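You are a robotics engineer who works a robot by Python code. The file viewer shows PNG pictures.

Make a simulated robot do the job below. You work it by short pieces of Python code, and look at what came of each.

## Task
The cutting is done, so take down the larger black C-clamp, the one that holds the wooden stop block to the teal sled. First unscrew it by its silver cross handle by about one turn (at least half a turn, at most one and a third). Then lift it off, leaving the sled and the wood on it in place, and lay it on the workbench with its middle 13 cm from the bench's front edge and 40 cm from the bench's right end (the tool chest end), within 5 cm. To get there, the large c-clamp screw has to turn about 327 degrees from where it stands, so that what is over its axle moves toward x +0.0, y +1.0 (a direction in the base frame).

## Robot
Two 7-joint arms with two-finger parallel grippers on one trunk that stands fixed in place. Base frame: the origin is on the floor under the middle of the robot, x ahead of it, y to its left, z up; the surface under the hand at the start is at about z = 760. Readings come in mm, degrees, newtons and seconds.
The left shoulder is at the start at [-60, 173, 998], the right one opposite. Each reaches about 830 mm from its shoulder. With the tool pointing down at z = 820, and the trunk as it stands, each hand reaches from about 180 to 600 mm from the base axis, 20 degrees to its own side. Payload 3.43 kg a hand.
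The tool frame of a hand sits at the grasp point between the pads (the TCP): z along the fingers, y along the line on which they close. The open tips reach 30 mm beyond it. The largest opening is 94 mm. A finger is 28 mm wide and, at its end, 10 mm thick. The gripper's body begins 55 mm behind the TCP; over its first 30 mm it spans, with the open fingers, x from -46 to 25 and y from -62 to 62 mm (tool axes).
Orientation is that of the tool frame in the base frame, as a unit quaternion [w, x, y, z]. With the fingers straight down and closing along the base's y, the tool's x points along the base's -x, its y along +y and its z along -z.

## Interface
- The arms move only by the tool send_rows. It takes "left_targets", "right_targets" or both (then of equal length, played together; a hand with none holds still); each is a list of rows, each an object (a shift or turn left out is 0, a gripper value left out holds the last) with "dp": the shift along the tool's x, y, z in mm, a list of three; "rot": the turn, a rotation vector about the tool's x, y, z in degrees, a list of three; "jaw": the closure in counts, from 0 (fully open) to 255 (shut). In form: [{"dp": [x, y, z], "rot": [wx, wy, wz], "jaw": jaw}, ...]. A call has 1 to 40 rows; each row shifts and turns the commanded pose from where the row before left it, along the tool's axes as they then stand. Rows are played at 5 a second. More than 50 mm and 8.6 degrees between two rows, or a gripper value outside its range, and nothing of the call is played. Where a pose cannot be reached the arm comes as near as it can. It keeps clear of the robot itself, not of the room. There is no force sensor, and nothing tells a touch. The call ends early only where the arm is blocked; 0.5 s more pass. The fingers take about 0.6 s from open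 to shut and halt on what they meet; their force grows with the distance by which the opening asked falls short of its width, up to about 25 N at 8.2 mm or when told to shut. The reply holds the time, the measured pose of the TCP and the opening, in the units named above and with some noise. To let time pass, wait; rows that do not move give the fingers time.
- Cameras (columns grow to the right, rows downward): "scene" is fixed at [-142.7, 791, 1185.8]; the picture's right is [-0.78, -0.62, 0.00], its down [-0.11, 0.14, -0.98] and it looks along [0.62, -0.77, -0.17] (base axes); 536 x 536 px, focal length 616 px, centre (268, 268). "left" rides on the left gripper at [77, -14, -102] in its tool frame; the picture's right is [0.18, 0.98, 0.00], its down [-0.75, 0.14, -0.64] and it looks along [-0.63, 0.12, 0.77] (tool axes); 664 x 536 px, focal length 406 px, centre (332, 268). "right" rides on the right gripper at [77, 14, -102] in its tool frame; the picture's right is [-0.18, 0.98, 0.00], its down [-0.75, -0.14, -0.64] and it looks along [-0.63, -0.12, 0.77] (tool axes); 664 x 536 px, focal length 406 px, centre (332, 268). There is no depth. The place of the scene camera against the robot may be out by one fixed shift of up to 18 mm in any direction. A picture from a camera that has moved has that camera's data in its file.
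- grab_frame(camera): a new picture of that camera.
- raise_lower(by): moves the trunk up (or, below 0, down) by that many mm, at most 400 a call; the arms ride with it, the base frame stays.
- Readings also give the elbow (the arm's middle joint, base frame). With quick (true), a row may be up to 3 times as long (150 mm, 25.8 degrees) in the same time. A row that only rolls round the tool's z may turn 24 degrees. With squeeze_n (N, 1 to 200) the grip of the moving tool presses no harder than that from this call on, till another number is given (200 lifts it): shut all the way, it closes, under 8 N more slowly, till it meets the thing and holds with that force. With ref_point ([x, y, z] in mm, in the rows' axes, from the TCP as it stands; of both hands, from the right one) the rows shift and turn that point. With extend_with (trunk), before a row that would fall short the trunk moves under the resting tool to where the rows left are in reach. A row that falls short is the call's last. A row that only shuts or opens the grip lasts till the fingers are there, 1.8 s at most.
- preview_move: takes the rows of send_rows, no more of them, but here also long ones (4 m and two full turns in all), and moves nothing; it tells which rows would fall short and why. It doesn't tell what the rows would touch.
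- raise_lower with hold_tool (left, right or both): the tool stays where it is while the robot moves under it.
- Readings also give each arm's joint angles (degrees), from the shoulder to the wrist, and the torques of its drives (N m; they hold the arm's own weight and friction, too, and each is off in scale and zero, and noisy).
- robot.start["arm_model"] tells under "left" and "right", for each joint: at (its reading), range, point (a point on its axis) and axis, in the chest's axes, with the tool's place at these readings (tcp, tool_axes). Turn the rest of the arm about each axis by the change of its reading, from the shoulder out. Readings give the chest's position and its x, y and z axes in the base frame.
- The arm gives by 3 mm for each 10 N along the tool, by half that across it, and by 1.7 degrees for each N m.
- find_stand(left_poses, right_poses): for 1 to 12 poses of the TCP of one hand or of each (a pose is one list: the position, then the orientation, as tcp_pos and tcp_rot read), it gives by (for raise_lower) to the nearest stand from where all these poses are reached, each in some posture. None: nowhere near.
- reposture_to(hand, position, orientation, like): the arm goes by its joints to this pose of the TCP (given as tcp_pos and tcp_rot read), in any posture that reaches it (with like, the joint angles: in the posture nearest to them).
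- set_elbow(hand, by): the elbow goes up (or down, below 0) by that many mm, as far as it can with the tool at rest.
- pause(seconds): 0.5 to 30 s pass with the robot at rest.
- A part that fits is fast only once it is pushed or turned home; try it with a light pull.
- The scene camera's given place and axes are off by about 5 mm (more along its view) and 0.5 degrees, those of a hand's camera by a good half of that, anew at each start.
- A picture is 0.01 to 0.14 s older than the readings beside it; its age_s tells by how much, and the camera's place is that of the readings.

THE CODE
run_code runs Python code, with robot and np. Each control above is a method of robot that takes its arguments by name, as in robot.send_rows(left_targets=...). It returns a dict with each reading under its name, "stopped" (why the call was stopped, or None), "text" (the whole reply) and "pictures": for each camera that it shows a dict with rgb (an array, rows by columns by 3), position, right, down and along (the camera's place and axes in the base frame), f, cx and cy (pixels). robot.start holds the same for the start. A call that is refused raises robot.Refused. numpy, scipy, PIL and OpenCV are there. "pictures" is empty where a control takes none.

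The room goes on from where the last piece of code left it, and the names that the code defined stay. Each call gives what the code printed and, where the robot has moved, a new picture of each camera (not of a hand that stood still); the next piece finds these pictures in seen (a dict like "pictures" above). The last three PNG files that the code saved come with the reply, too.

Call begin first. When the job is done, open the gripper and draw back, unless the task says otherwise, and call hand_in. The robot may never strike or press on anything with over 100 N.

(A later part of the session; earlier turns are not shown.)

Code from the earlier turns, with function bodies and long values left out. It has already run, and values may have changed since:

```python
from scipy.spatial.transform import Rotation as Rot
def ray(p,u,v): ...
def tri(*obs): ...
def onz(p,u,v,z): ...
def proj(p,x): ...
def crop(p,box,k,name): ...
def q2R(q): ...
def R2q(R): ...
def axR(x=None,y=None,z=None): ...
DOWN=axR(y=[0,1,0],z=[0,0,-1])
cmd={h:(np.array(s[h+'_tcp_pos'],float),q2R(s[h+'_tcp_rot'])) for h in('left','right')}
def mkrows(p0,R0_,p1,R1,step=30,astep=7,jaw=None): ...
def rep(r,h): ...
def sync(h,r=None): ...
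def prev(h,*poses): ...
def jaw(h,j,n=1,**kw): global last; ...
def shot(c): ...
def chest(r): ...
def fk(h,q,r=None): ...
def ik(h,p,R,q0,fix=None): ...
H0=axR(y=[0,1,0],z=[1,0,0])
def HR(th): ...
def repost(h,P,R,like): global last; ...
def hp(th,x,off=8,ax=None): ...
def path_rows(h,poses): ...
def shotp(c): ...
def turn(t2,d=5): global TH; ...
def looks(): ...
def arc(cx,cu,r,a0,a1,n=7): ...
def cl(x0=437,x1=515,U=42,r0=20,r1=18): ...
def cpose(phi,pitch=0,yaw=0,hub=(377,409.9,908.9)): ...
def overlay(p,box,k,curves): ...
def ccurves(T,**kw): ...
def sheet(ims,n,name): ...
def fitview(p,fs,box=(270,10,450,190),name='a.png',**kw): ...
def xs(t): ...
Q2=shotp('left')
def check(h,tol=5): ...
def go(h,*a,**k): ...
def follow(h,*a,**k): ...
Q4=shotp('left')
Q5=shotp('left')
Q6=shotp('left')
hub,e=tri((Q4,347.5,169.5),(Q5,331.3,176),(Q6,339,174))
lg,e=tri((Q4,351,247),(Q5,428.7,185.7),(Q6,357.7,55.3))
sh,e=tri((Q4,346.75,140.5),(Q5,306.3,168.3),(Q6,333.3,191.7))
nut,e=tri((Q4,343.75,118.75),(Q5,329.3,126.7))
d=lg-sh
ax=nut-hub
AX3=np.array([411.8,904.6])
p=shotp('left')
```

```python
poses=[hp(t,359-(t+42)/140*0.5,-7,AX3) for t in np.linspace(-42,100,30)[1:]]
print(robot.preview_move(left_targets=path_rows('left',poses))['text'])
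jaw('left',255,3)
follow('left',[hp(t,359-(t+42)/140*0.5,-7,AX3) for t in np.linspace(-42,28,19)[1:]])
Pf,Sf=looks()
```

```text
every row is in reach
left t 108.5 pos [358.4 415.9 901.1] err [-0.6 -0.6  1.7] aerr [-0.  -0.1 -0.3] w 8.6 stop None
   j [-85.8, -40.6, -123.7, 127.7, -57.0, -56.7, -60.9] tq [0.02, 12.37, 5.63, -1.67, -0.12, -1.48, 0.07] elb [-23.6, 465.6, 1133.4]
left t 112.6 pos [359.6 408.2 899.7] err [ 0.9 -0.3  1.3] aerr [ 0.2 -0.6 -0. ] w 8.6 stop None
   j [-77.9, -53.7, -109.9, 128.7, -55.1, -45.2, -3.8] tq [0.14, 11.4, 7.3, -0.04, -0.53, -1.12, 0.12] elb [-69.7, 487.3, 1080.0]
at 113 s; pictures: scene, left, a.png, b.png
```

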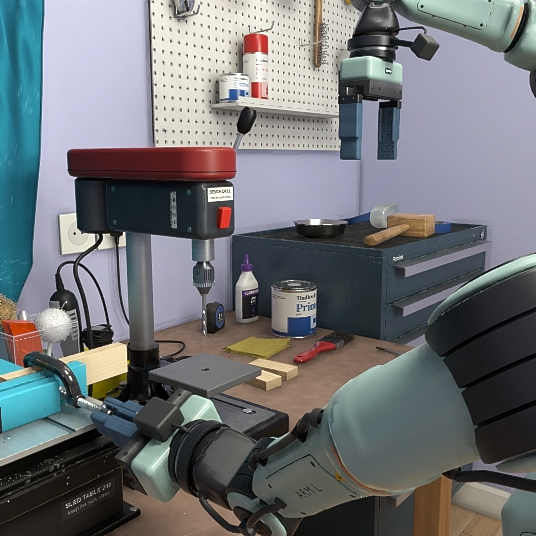

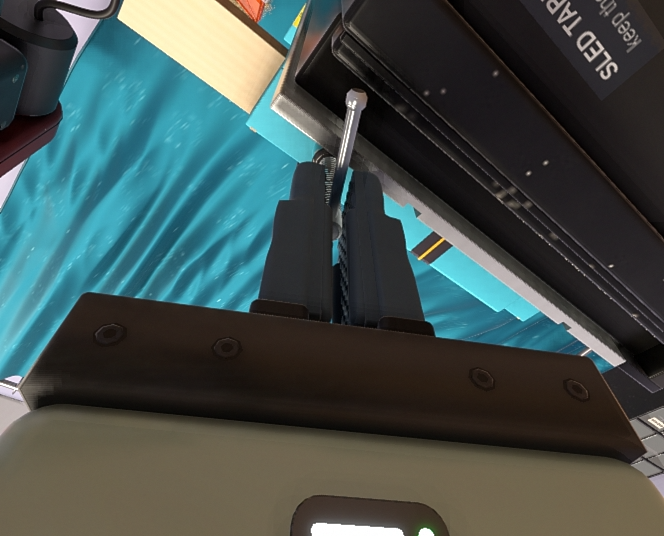

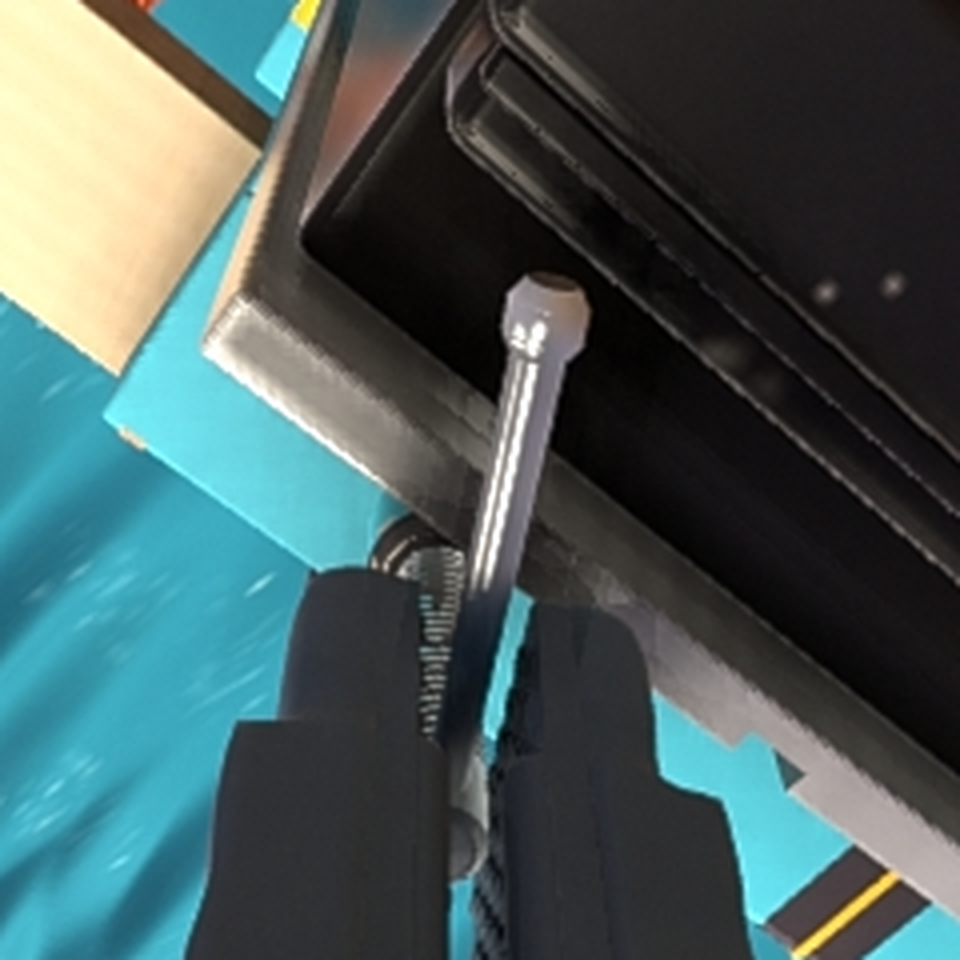

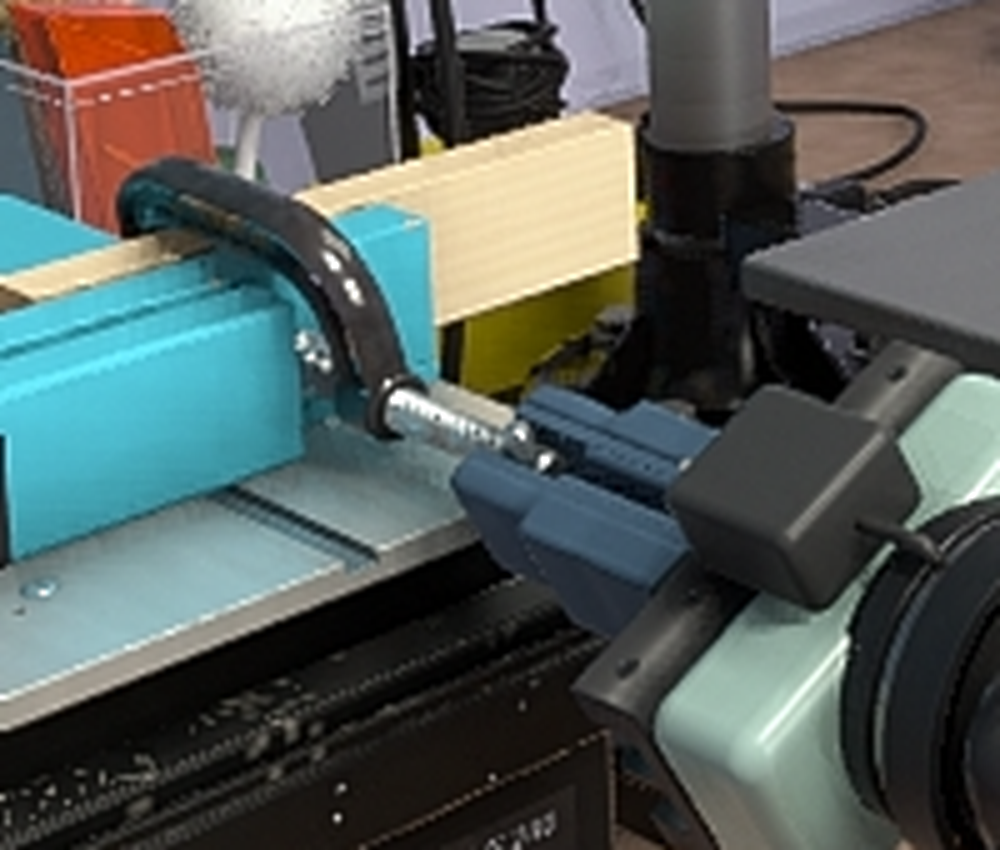

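```python
def x2(t): return 359-(t+42)/140*0.7
follow('left',[hp(t,x2(t),-7,AX3) for t in np.linspace(28,75,13)[1:]])
Pf,Sf=looks();fitview(Pf,(14,22,30),pitch=-0.5,hub=(376.5,411.8,904.6),box=(220,30,400,210),name='c.png')
```

```text
left t 115.5 pos [359.9 403.7 902.8] err [ 1.5 -1.3  0. ] aerr [ 0.  -0.6 -0.1] w 8.6 stop None
   j [-73.8, -66.9, -99.6, 129.5, -48.5, -33.7, 27.8] tq [0.38, 10.74, 7.92, 1.03, -0.56, -0.7, 0.14] elb [-108.3, 490.6, 1014.1]
at 115 s; pictures: scene, left, a.png, b.png, c.png
```

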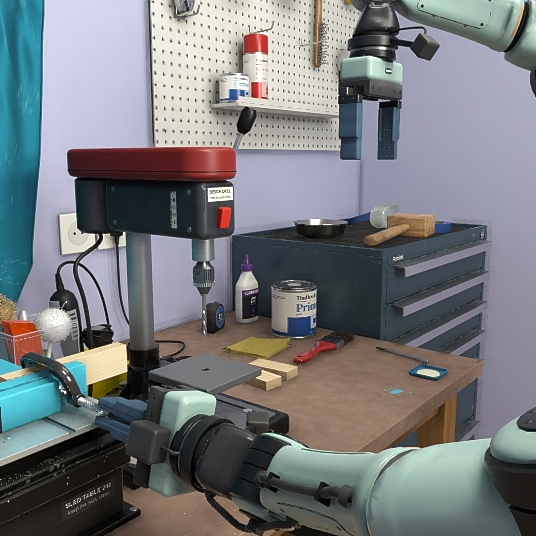

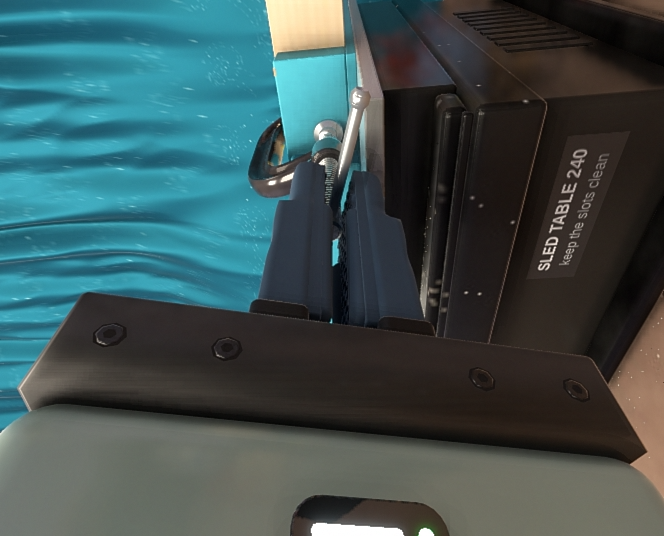

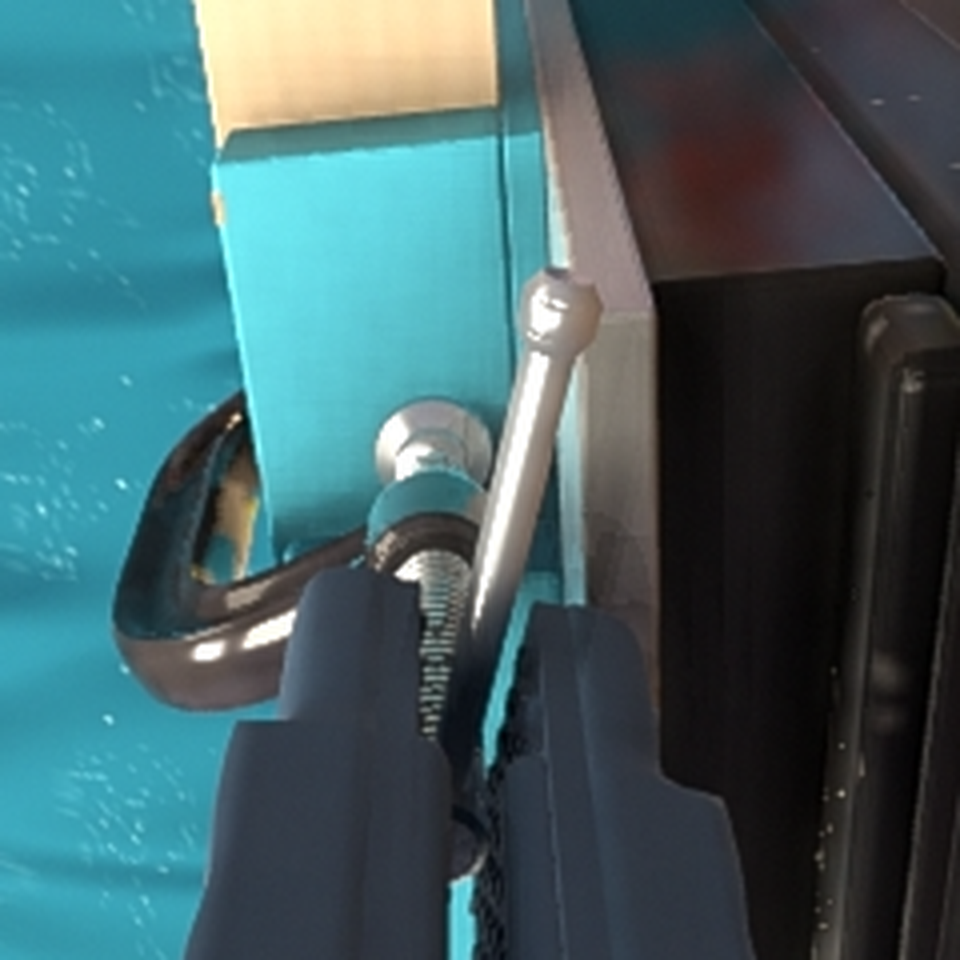

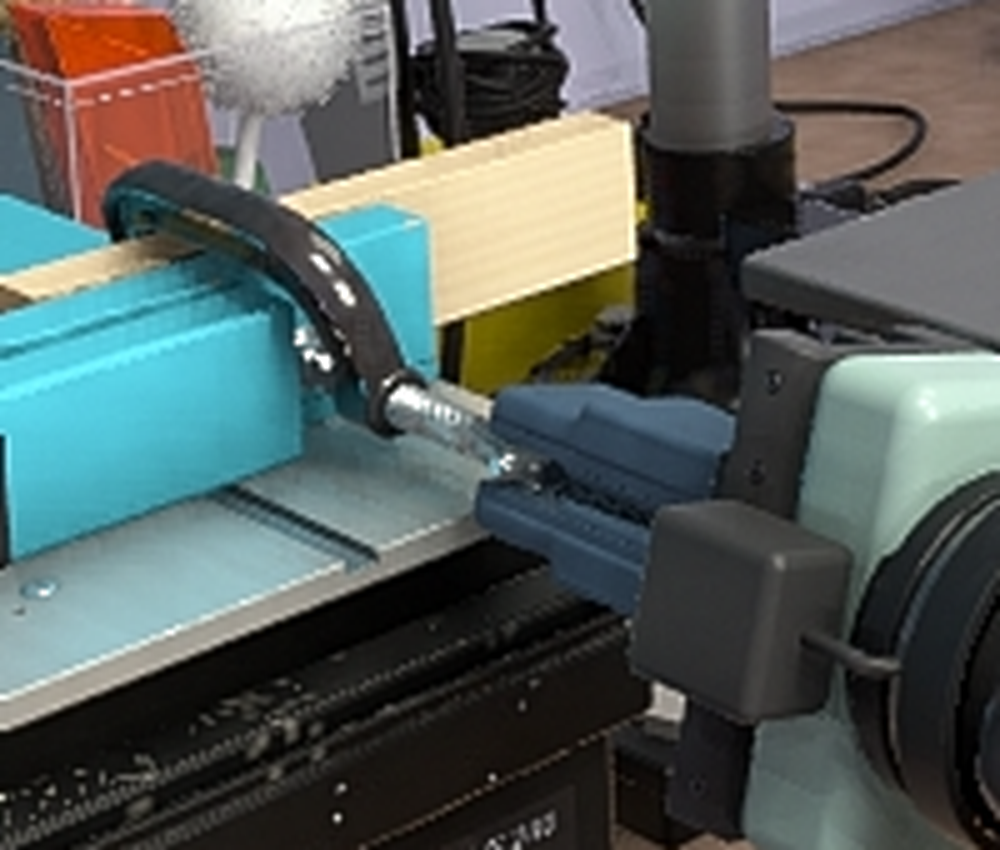

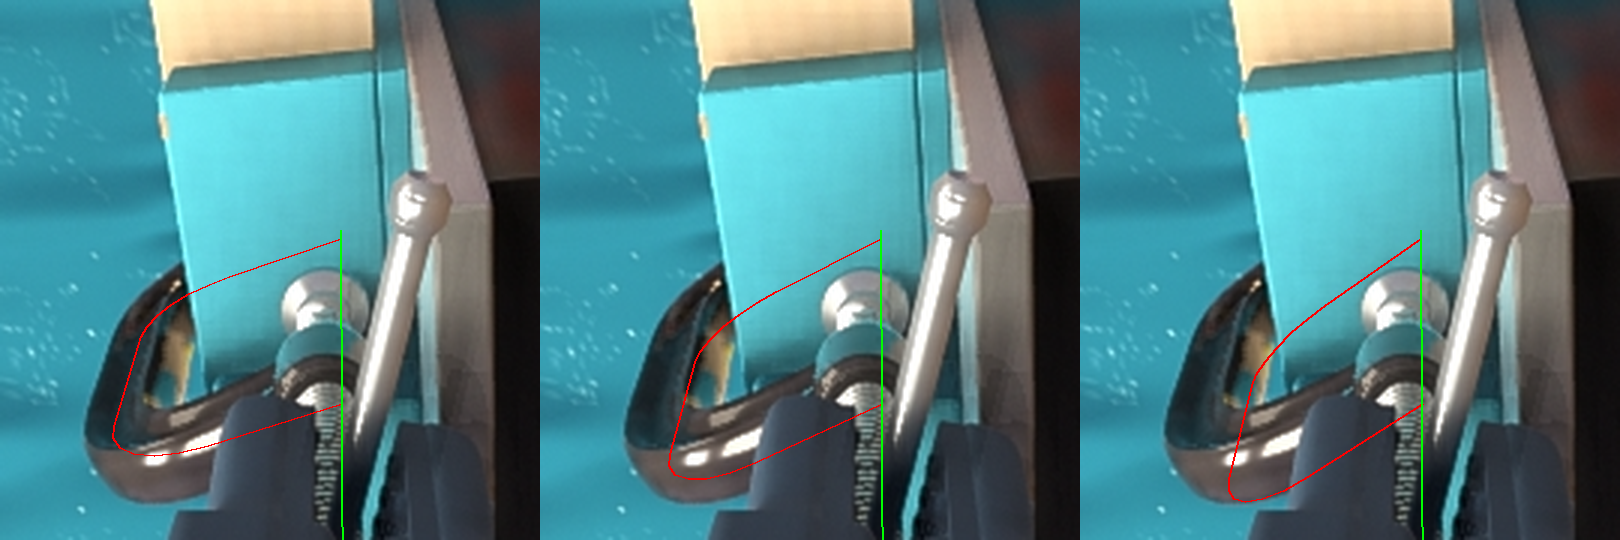

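```python
follow('left',[hp(t,x2(t),-7,AX3) for t in np.linspace(75,122,13)[1:]])
Pf,Sf=looks();fitview(Pf,(14,22,30),pitch=-1.5,hub=(376.3,411.8,905),box=(220,0,400,180),name='c.png')
```

```text
left t 118.4 pos [359.3 405.5 910. ] err [ 1.1 -0.4  1.7] aerr [ 0.  -0.6 -0.1] w 8.5 stop None
   j [-72.4, -72.7, -94.7, 129.8, -42.3, -28.4, 65.7] tq [0.4, 11.38, 7.62, 1.7, -0.44, -0.79, 0.03] elb [-121.1, 490.8, 990.9]
at 118 s; pictures: scene, left, a.png, b.png, c.png
```

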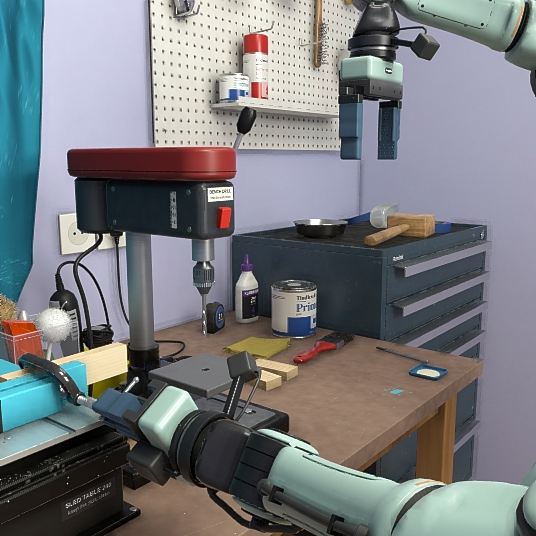

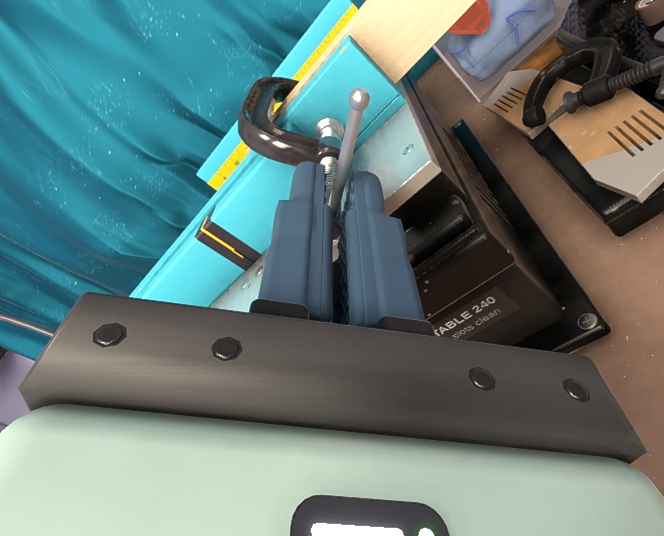

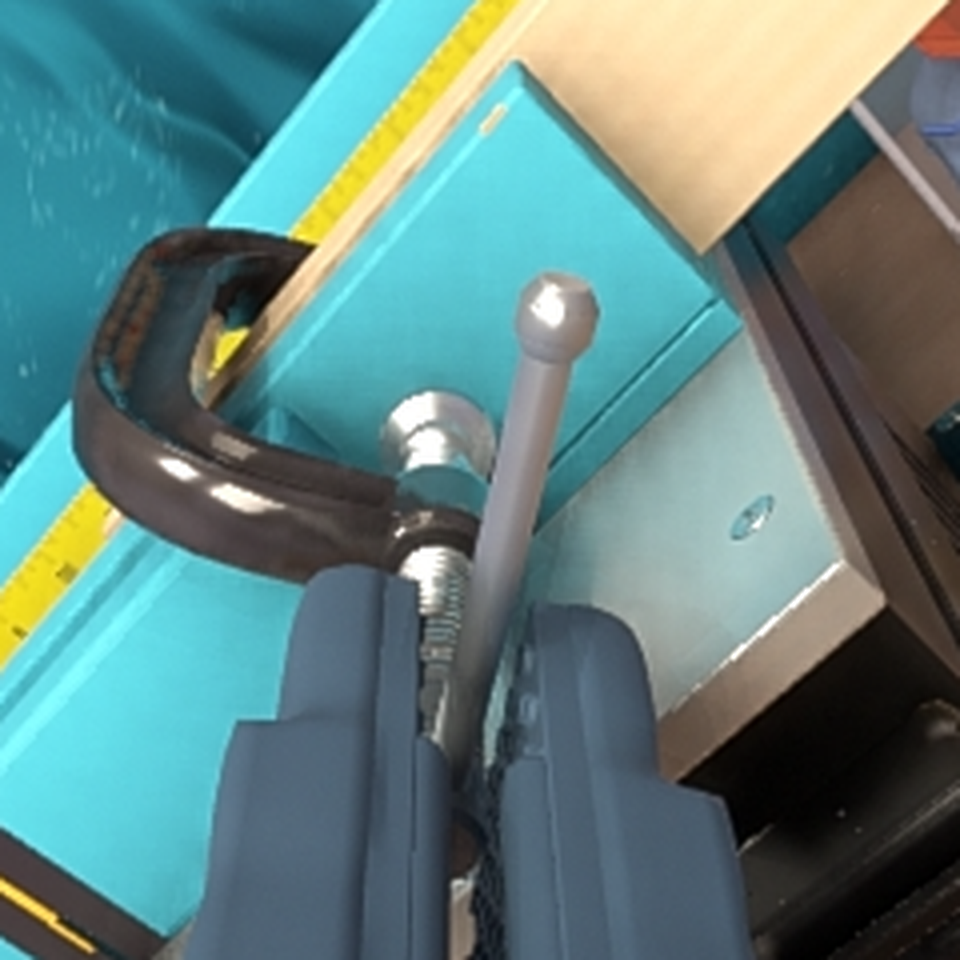

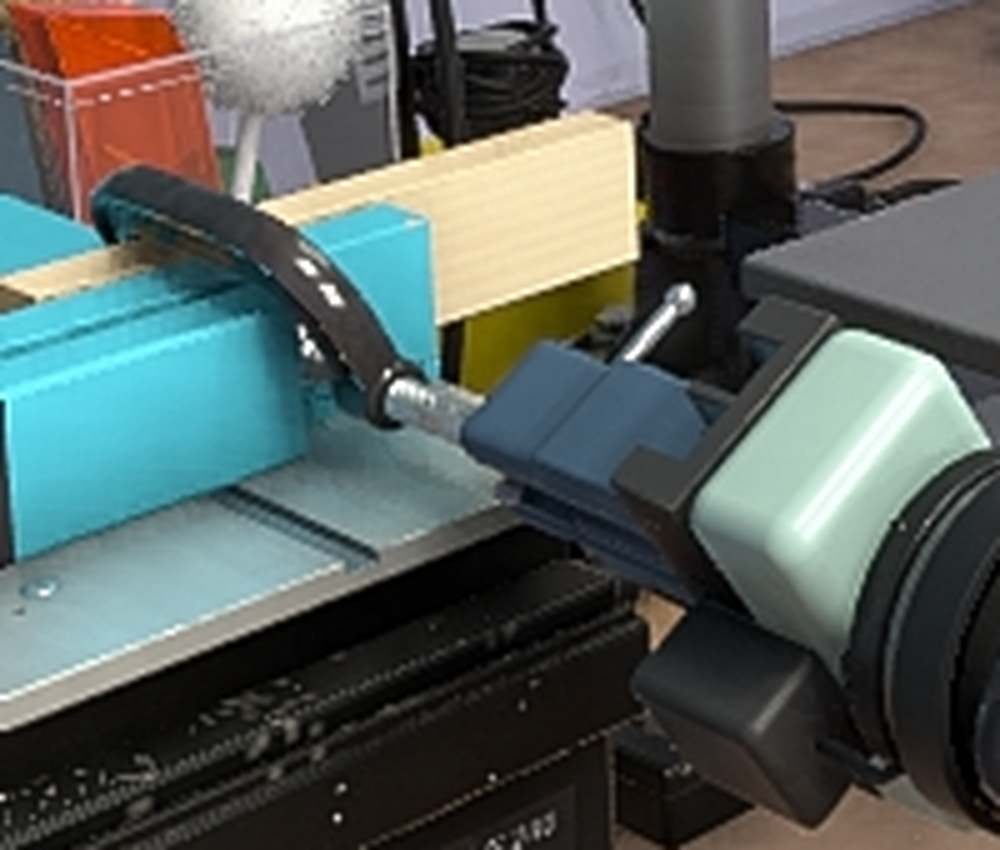

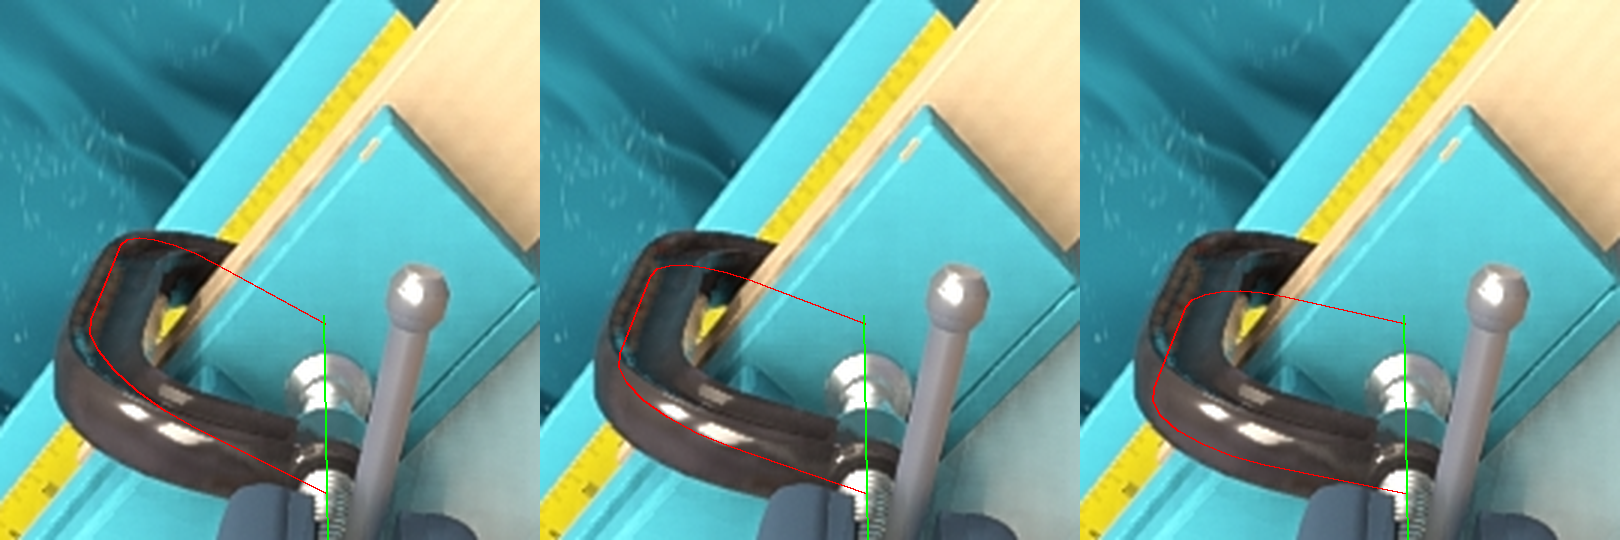

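```python
follow('left',[hp(t,358.5,-7,AX3) for t in np.linspace(122,102,9)[1:]])
Pf,Sf=looks();fitview(Pf,(4,14,24),pitch=-1.5,hub=(376.3,411.8,905),box=(220,0,400,180),name='c.png')
```

```text
left t 120.5 pos [360.  403.7 907.3] err [ 1.5 -1.3  1.2] aerr [-0.2 -0.2  0. ] w 8.6 stop None
   j [-73.6, -65.8, -99.2, 129.9, -47.1, -34.0, 54.7] tq [0.19, 11.27, 8.88, 1.44, -0.68, -1.06, 0.04] elb [-105.3, 493.5, 1022.7]
at 121 s; pictures: scene, left, a.png, b.png, c.png
```

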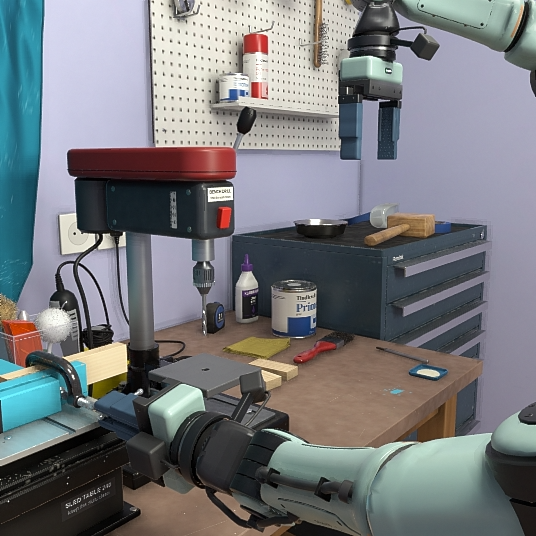

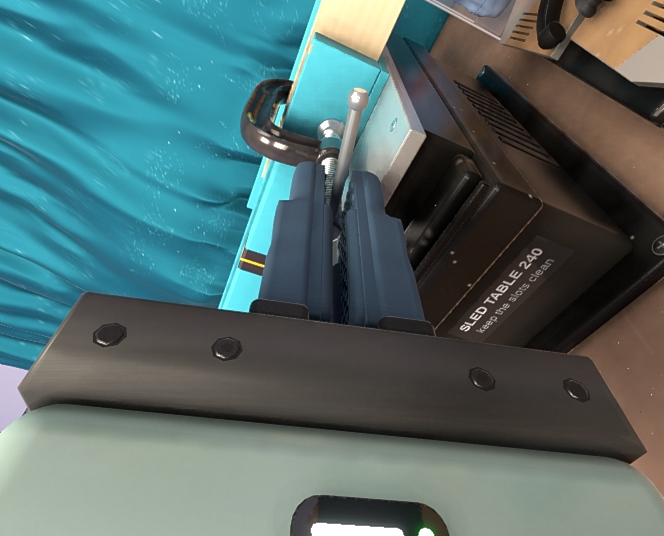

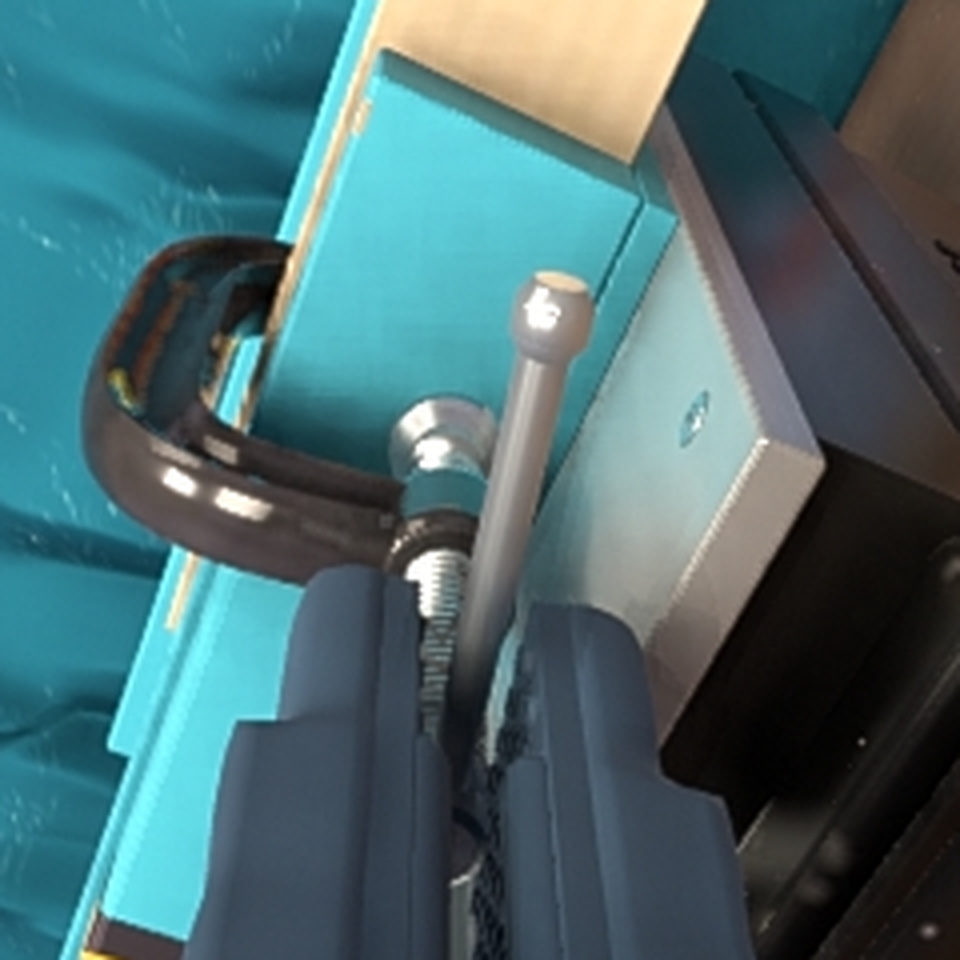

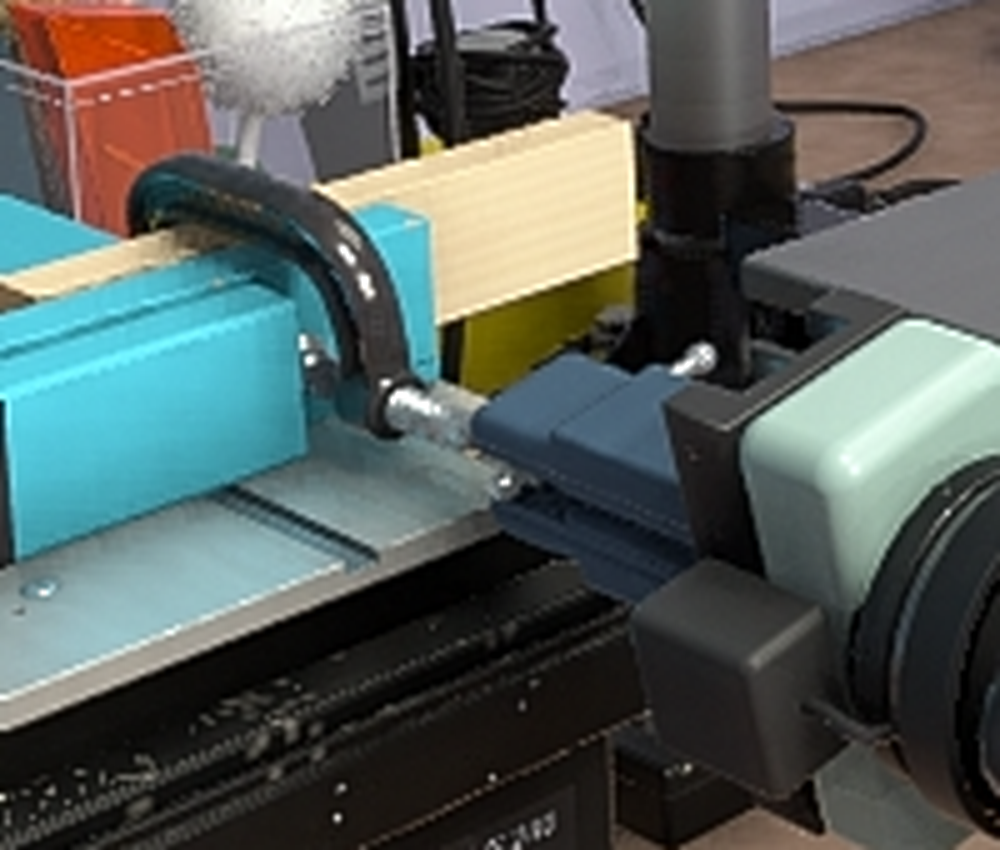

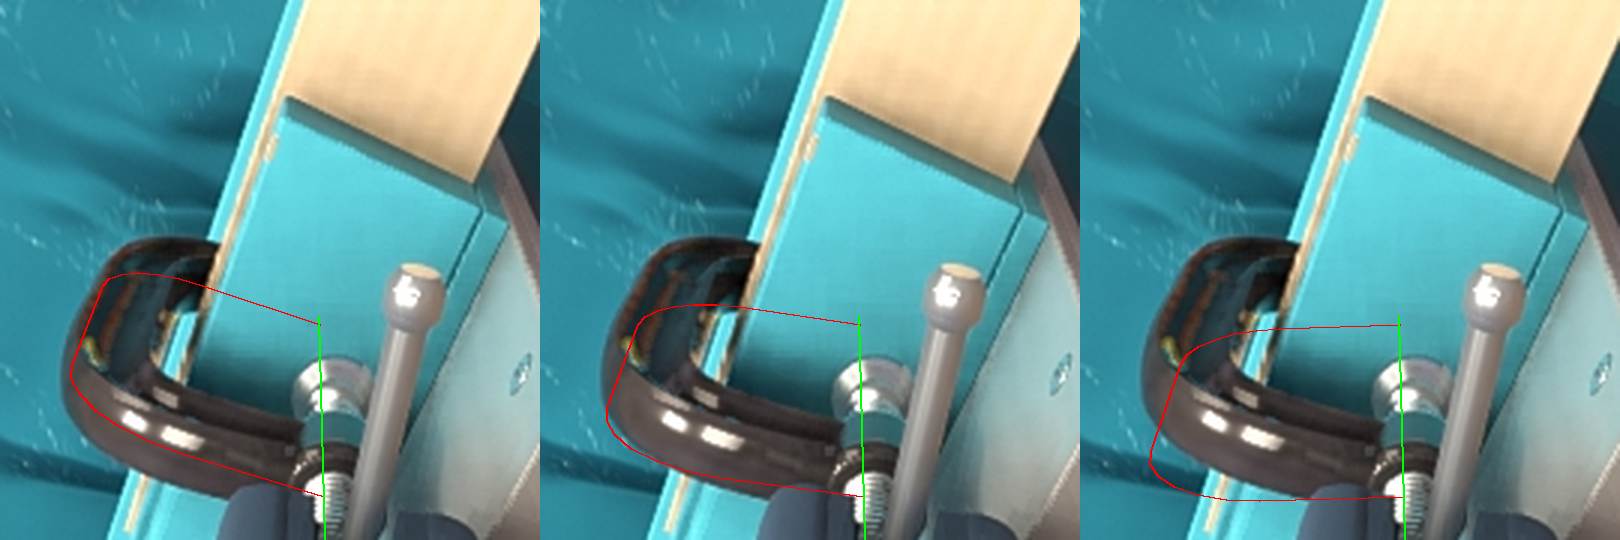

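```python
follow('left',[hp(t,358.5,-7,AX3-[0,d]) for t,d in zip(np.linspace(102,94,6)[1:],np.linspace(0,2.5,6)[1:])])
last=robot.send_rows(left_targets=[{'jaw':j} for j in(235,235,225,225,215,215,205,205,190,190,160,160)]);rep(last,'left')
p,R=cmd['left'];r=prev('left',(p+[-40,0,0],R))
assert 'short' not in r['text']
go('left',p+[-40,0,0],R,step=8)
Q7,Sg=looks()
```

```text
left t 121.9 pos [359.6 404.7 903.7] err [ 1.1 -0.1  1.1] aerr [-0.2 -0.5  0.3] w 8.5 stop None
   j [-74.4, -64.3, -101.2, 129.7, -49.0, -36.3, 49.2] tq [-0.32, 10.8, 7.23, 1.08, -0.67, -0.8, 0.02] elb [-101.9, 494.4, 1029.2]
left t 124.9 pos [359.6 404.7 903.5] err [ 1.1 -0.1  0.9] aerr [ 0.2 -0.3  0.4] w 35.2 stop None
   j [-74.4, -63.9, -101.3, 129.8, -48.7, -36.3, 48.9] tq [0.01, 10.95, 7.51, 1.14, -0.55, -0.83, 0.07] elb [-101.6, 493.8, 1033.9]
every row is in reach
left t 126.4 pos [320.3 403.9 901.9] err [ 1.8 -0.9 -0.7] aerr [ 0.2 -0.2  0.3] w 35.2 stop None
   j [-66.3, -65.9, -99.9, 135.2, -53.6, -34.8, 50.2] tq [0.94, 9.75, 7.39, 1.74, -0.62, -0.75, 0.11] elb [-140.2, 486.1, 1030.8]
at 126 s; pictures: scene, left, a.png, b.png
```

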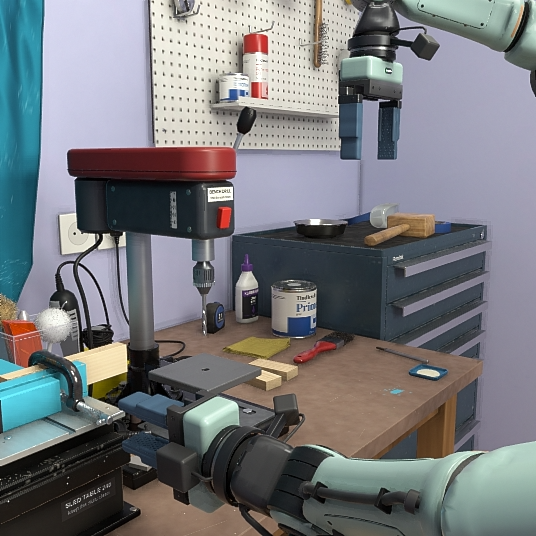

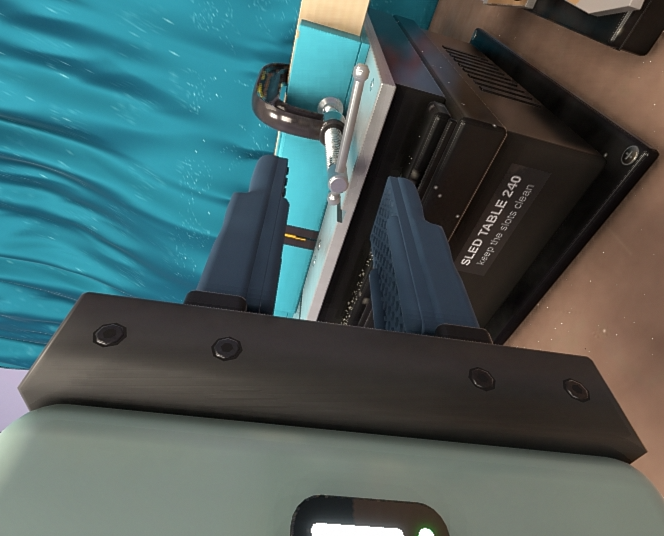

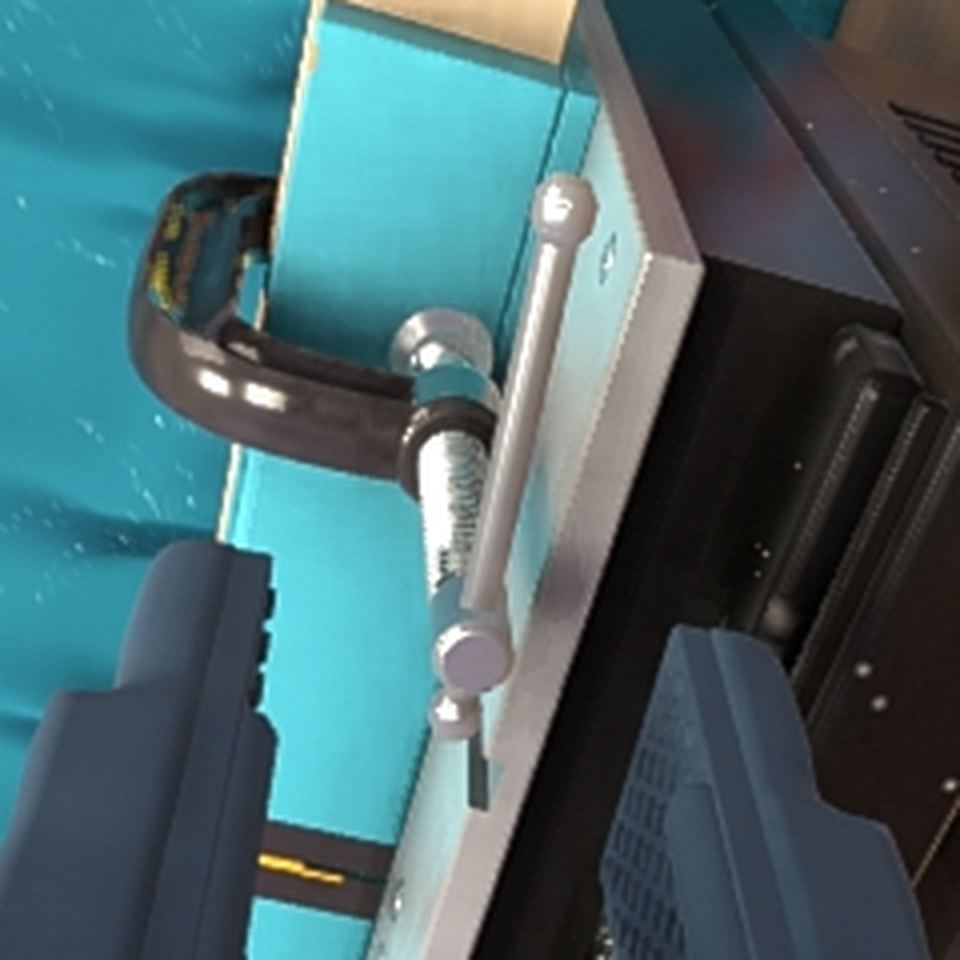

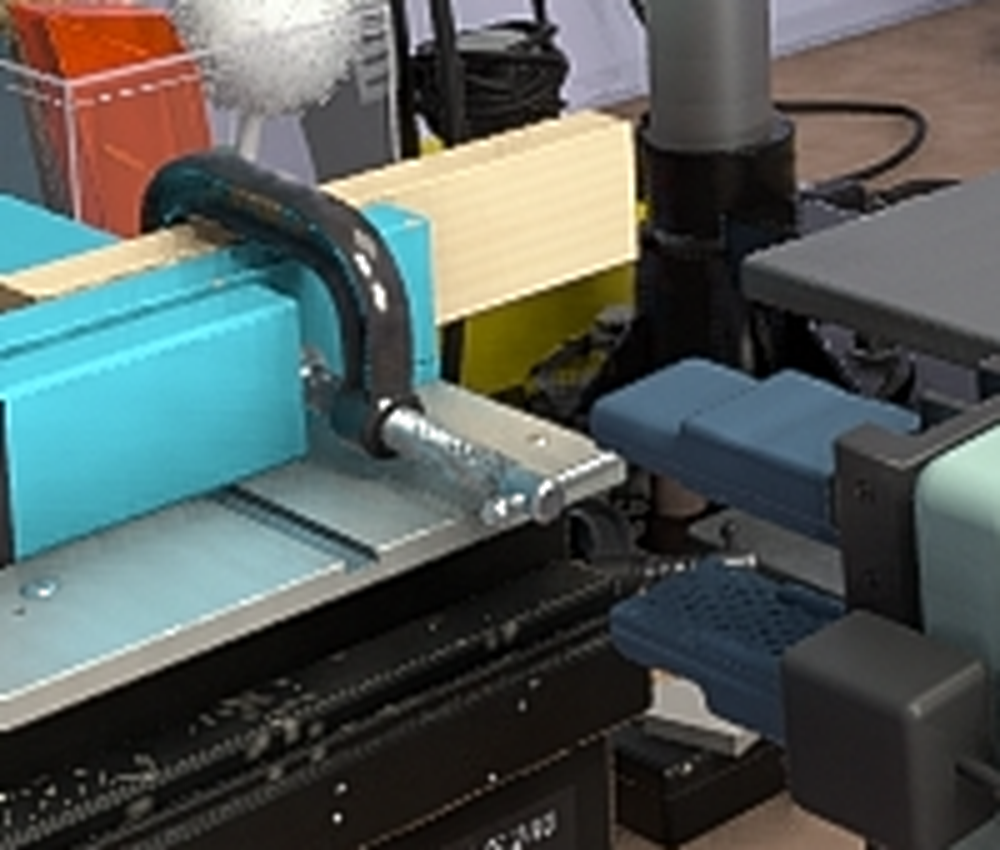

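```python
def GR(beta,phi=0,yaw=0): return Rot.from_rotvec([0,0,yaw],degrees=True)*Rot.from_rotvec([-phi,0,0],degrees=True)*Rot.from_rotvec([0,beta,0],degrees=True)*H0
go('left',[300,408,985],step=20)
q0=np.array(last['left_joint angles'])
P=np.array([385,412,1025.]);R=GR(55)
for seed in (q0,[-60,-20,-60,100,-60,40,20],[-20,10,-20,100,0,40,0],[30,10,0,100,20,40,-50]):
    q,e=ik('left',P,R,np.array(seed,float));print(q,round(e,2))
    for t in np.linspace(0,1,6):
        a,b,pts=fk('left',q0+(q-q0)*t);print('     ',a,pts[5],pts[3])
prev('left',(P,R))
```

```text
left t 128.0 pos [298.9 408.  985.2] err [-1.1  0.   0.2] aerr [ 0.2 -0.2  0.3] w 35.2 stop None
   j [-53.5, -56.8, -82.5, 139.9, -46.4, -29.7, 58.5] tq [1.24, 8.05, 7.14, -0.41, -0.49, -0.87, 0.1] elb [-177.1, 458.6, 1104.9]
[-74.2 -26.9 -74.4 101.  -49.6  44.9   5.3] 0.0
      [300.5 407.4 988.5] [ 95.5 406.2 987.8] [-175.8  456.4 1104.8]
      [331.4 403.7 974.4] [ 131.5  425.7 1014.4] [-143.5  457.5 1129.2]
      [354.4 404.5 968.6] [ 168.7  437.3 1049.1] [-111.9  452.8 1153.3]
      [370.7 408.2 974.2] [ 205.1  439.4 1091.1] [ -82.   442.5 1176.9]
      [381.  411.9 993. ] [ 238.8  431.1 1139.6] [ -54.7  426.8 1199.7]
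      [ 385.  412. 1025.] [ 267.4  412.  1192.9] [ -30.9  406.1 1221.5]
[-75.8 -29.6 -73.4 101.  -53.6  47.3   7.9] 0.0
      [300.5 407.4 988.5] [ 95.5 406.2 987.8] [-175.8  456.4 1104.8]
      [332.2 400.6 975.5] [ 132.4  425.1 1014.5] [-143.6  458.7 1126.4]
      [355.5 399.6 969.7] [ 170.   436.  1049.2] [-112.2  455.6 1148.1]
      [371.8 403.1 974.8] [ 206.6  437.9 1091.2] [ -82.5  447.2 1169.5]
      [381.7 408.5 993.1] [ 239.8  429.9 1139.6] [ -55.4  433.8 1190.7]
      [ 385.  412. 1025.] [ 267.4  412.  1192.9] [ -31.7  415.7 1211.2]
[ -9.2  -1.7 -34.  101.    5.3  33.6 -36.4] 0.0
      [300.5 407.4 988.5] [ 95.5 406.2 987.8] [-175.8  456.4 1104.8]
      [ 302.5  460.5 1008.4] [ 102.9  440.4 1050.7] [-170.5  423.1 1172.2]
      [ 308.3  486.5 1034.5] [ 122.3  452.4 1113.8] [-146.6  384.8 1227.6]
      [ 325.3  483.6 1052. ] [ 157.9  446.3 1164.4] [-106.  348. 1267.]
      [ 353.1  456.5 1049.7] [ 208.3  430.1 1192.5] [ -52.8  318.1 1287.8]
      [ 385.  412. 1025.] [ 267.4  412.  1192.9] [   6.9  299.3 1289. ]
[ 28.5  -1.4   2.8 101.    7.8  33.8 -38.4] 0.0
      [300.5 407.4 988.5] [ 95.5 406.2 987.8] [-175.8  456.4 1104.8]
      [ 286.8  476.  1045.9] [  87.   442.7 1078.1] [-189.7  403.  1186. ]
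      [ 288.6  495.9 1094.7] [ 101.8  442.  1159.7] [-167.5  346.3 1249.9]
      [ 314.5  481.3 1108.3] [ 146.   423.2 1209.7] [-116.6  302.9 1289.5]
      [ 352.5  449.7 1079.1] [ 207.9  408.5 1218.6] [ -51.7  284.4 1302.3]
      [ 385.  412. 1025.] [ 267.4  412.  1192.9] [   9.4  294.8 1290.4]
every row is in reach
at 128 s; pictures: scene, left
```

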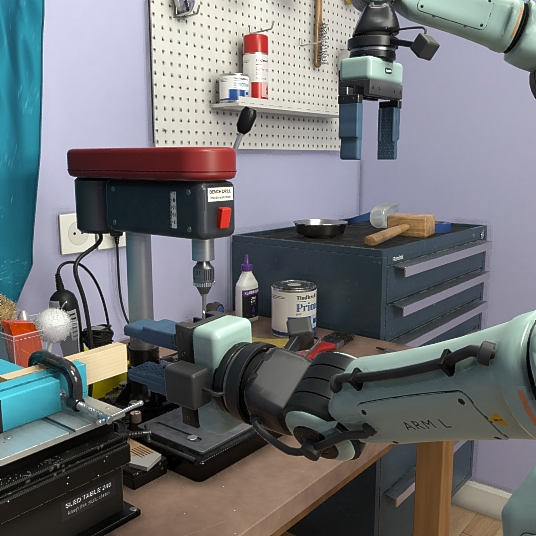

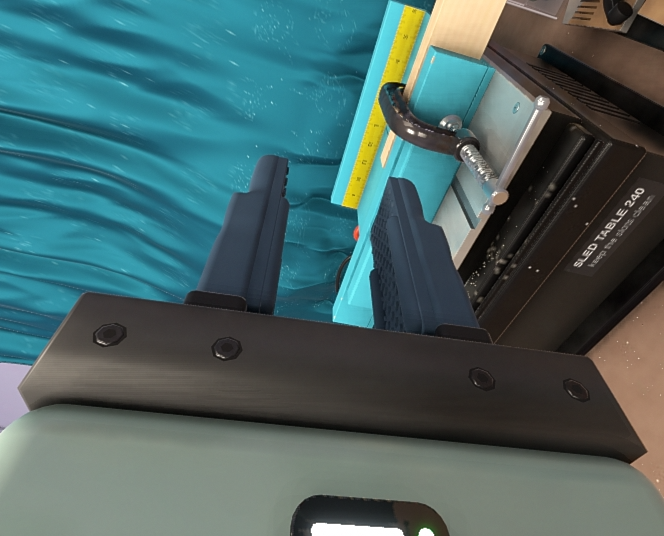

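```python
Q8=shotp('left')
q,e=ik('left',P,R,np.array([28,-1,3,101,8,34,-38.]))
repost('left',P,R,q);check('left')
robot.pause(seconds=0.5);Q9=shotp('left');crop(Q9,(220,20,460,260),4,'a.png')
RA=shotp('right')
sync('right')
r=prev('right',([330,-300,1120],DOWN))
if 'short' not in r['text']: go('right',[330,-300,1120],DOWN);robot.pause(seconds=0.5);RB=shotp('right')
```

```text
left t 131.1 pos [ 385.1  411.5 1025.7] err [ 0.1 -0.5  0.7] aerr [ 0.  -0.3  0. ] w 35.2 stop None
   j [20.1, -1.4, -5.5, 101.2, 7.7, 33.5, -38.3] tq [-2.41, -9.72, 2.11, -5.63, 0.22, -0.41, 0.02] elb [5.9, 296.9, 1290.4]
every row is in reach
right t 134.3 pos [ 330.  -301.  1118.2] err [ 0.  -1.  -1.8] aerr [0.2 0.  0.1] w 94.1 stop None
   j [-28.5, 2.7, -28.3, 79.1, -18.5, 89.7, -2.5] tq [-2.57, -5.77, 2.45, -5.62, -0.11, -0.14, -0.08] elb [33.3, -275.8, 1293.6]
at 135 s; pictures: scene, right, left, a.png
```

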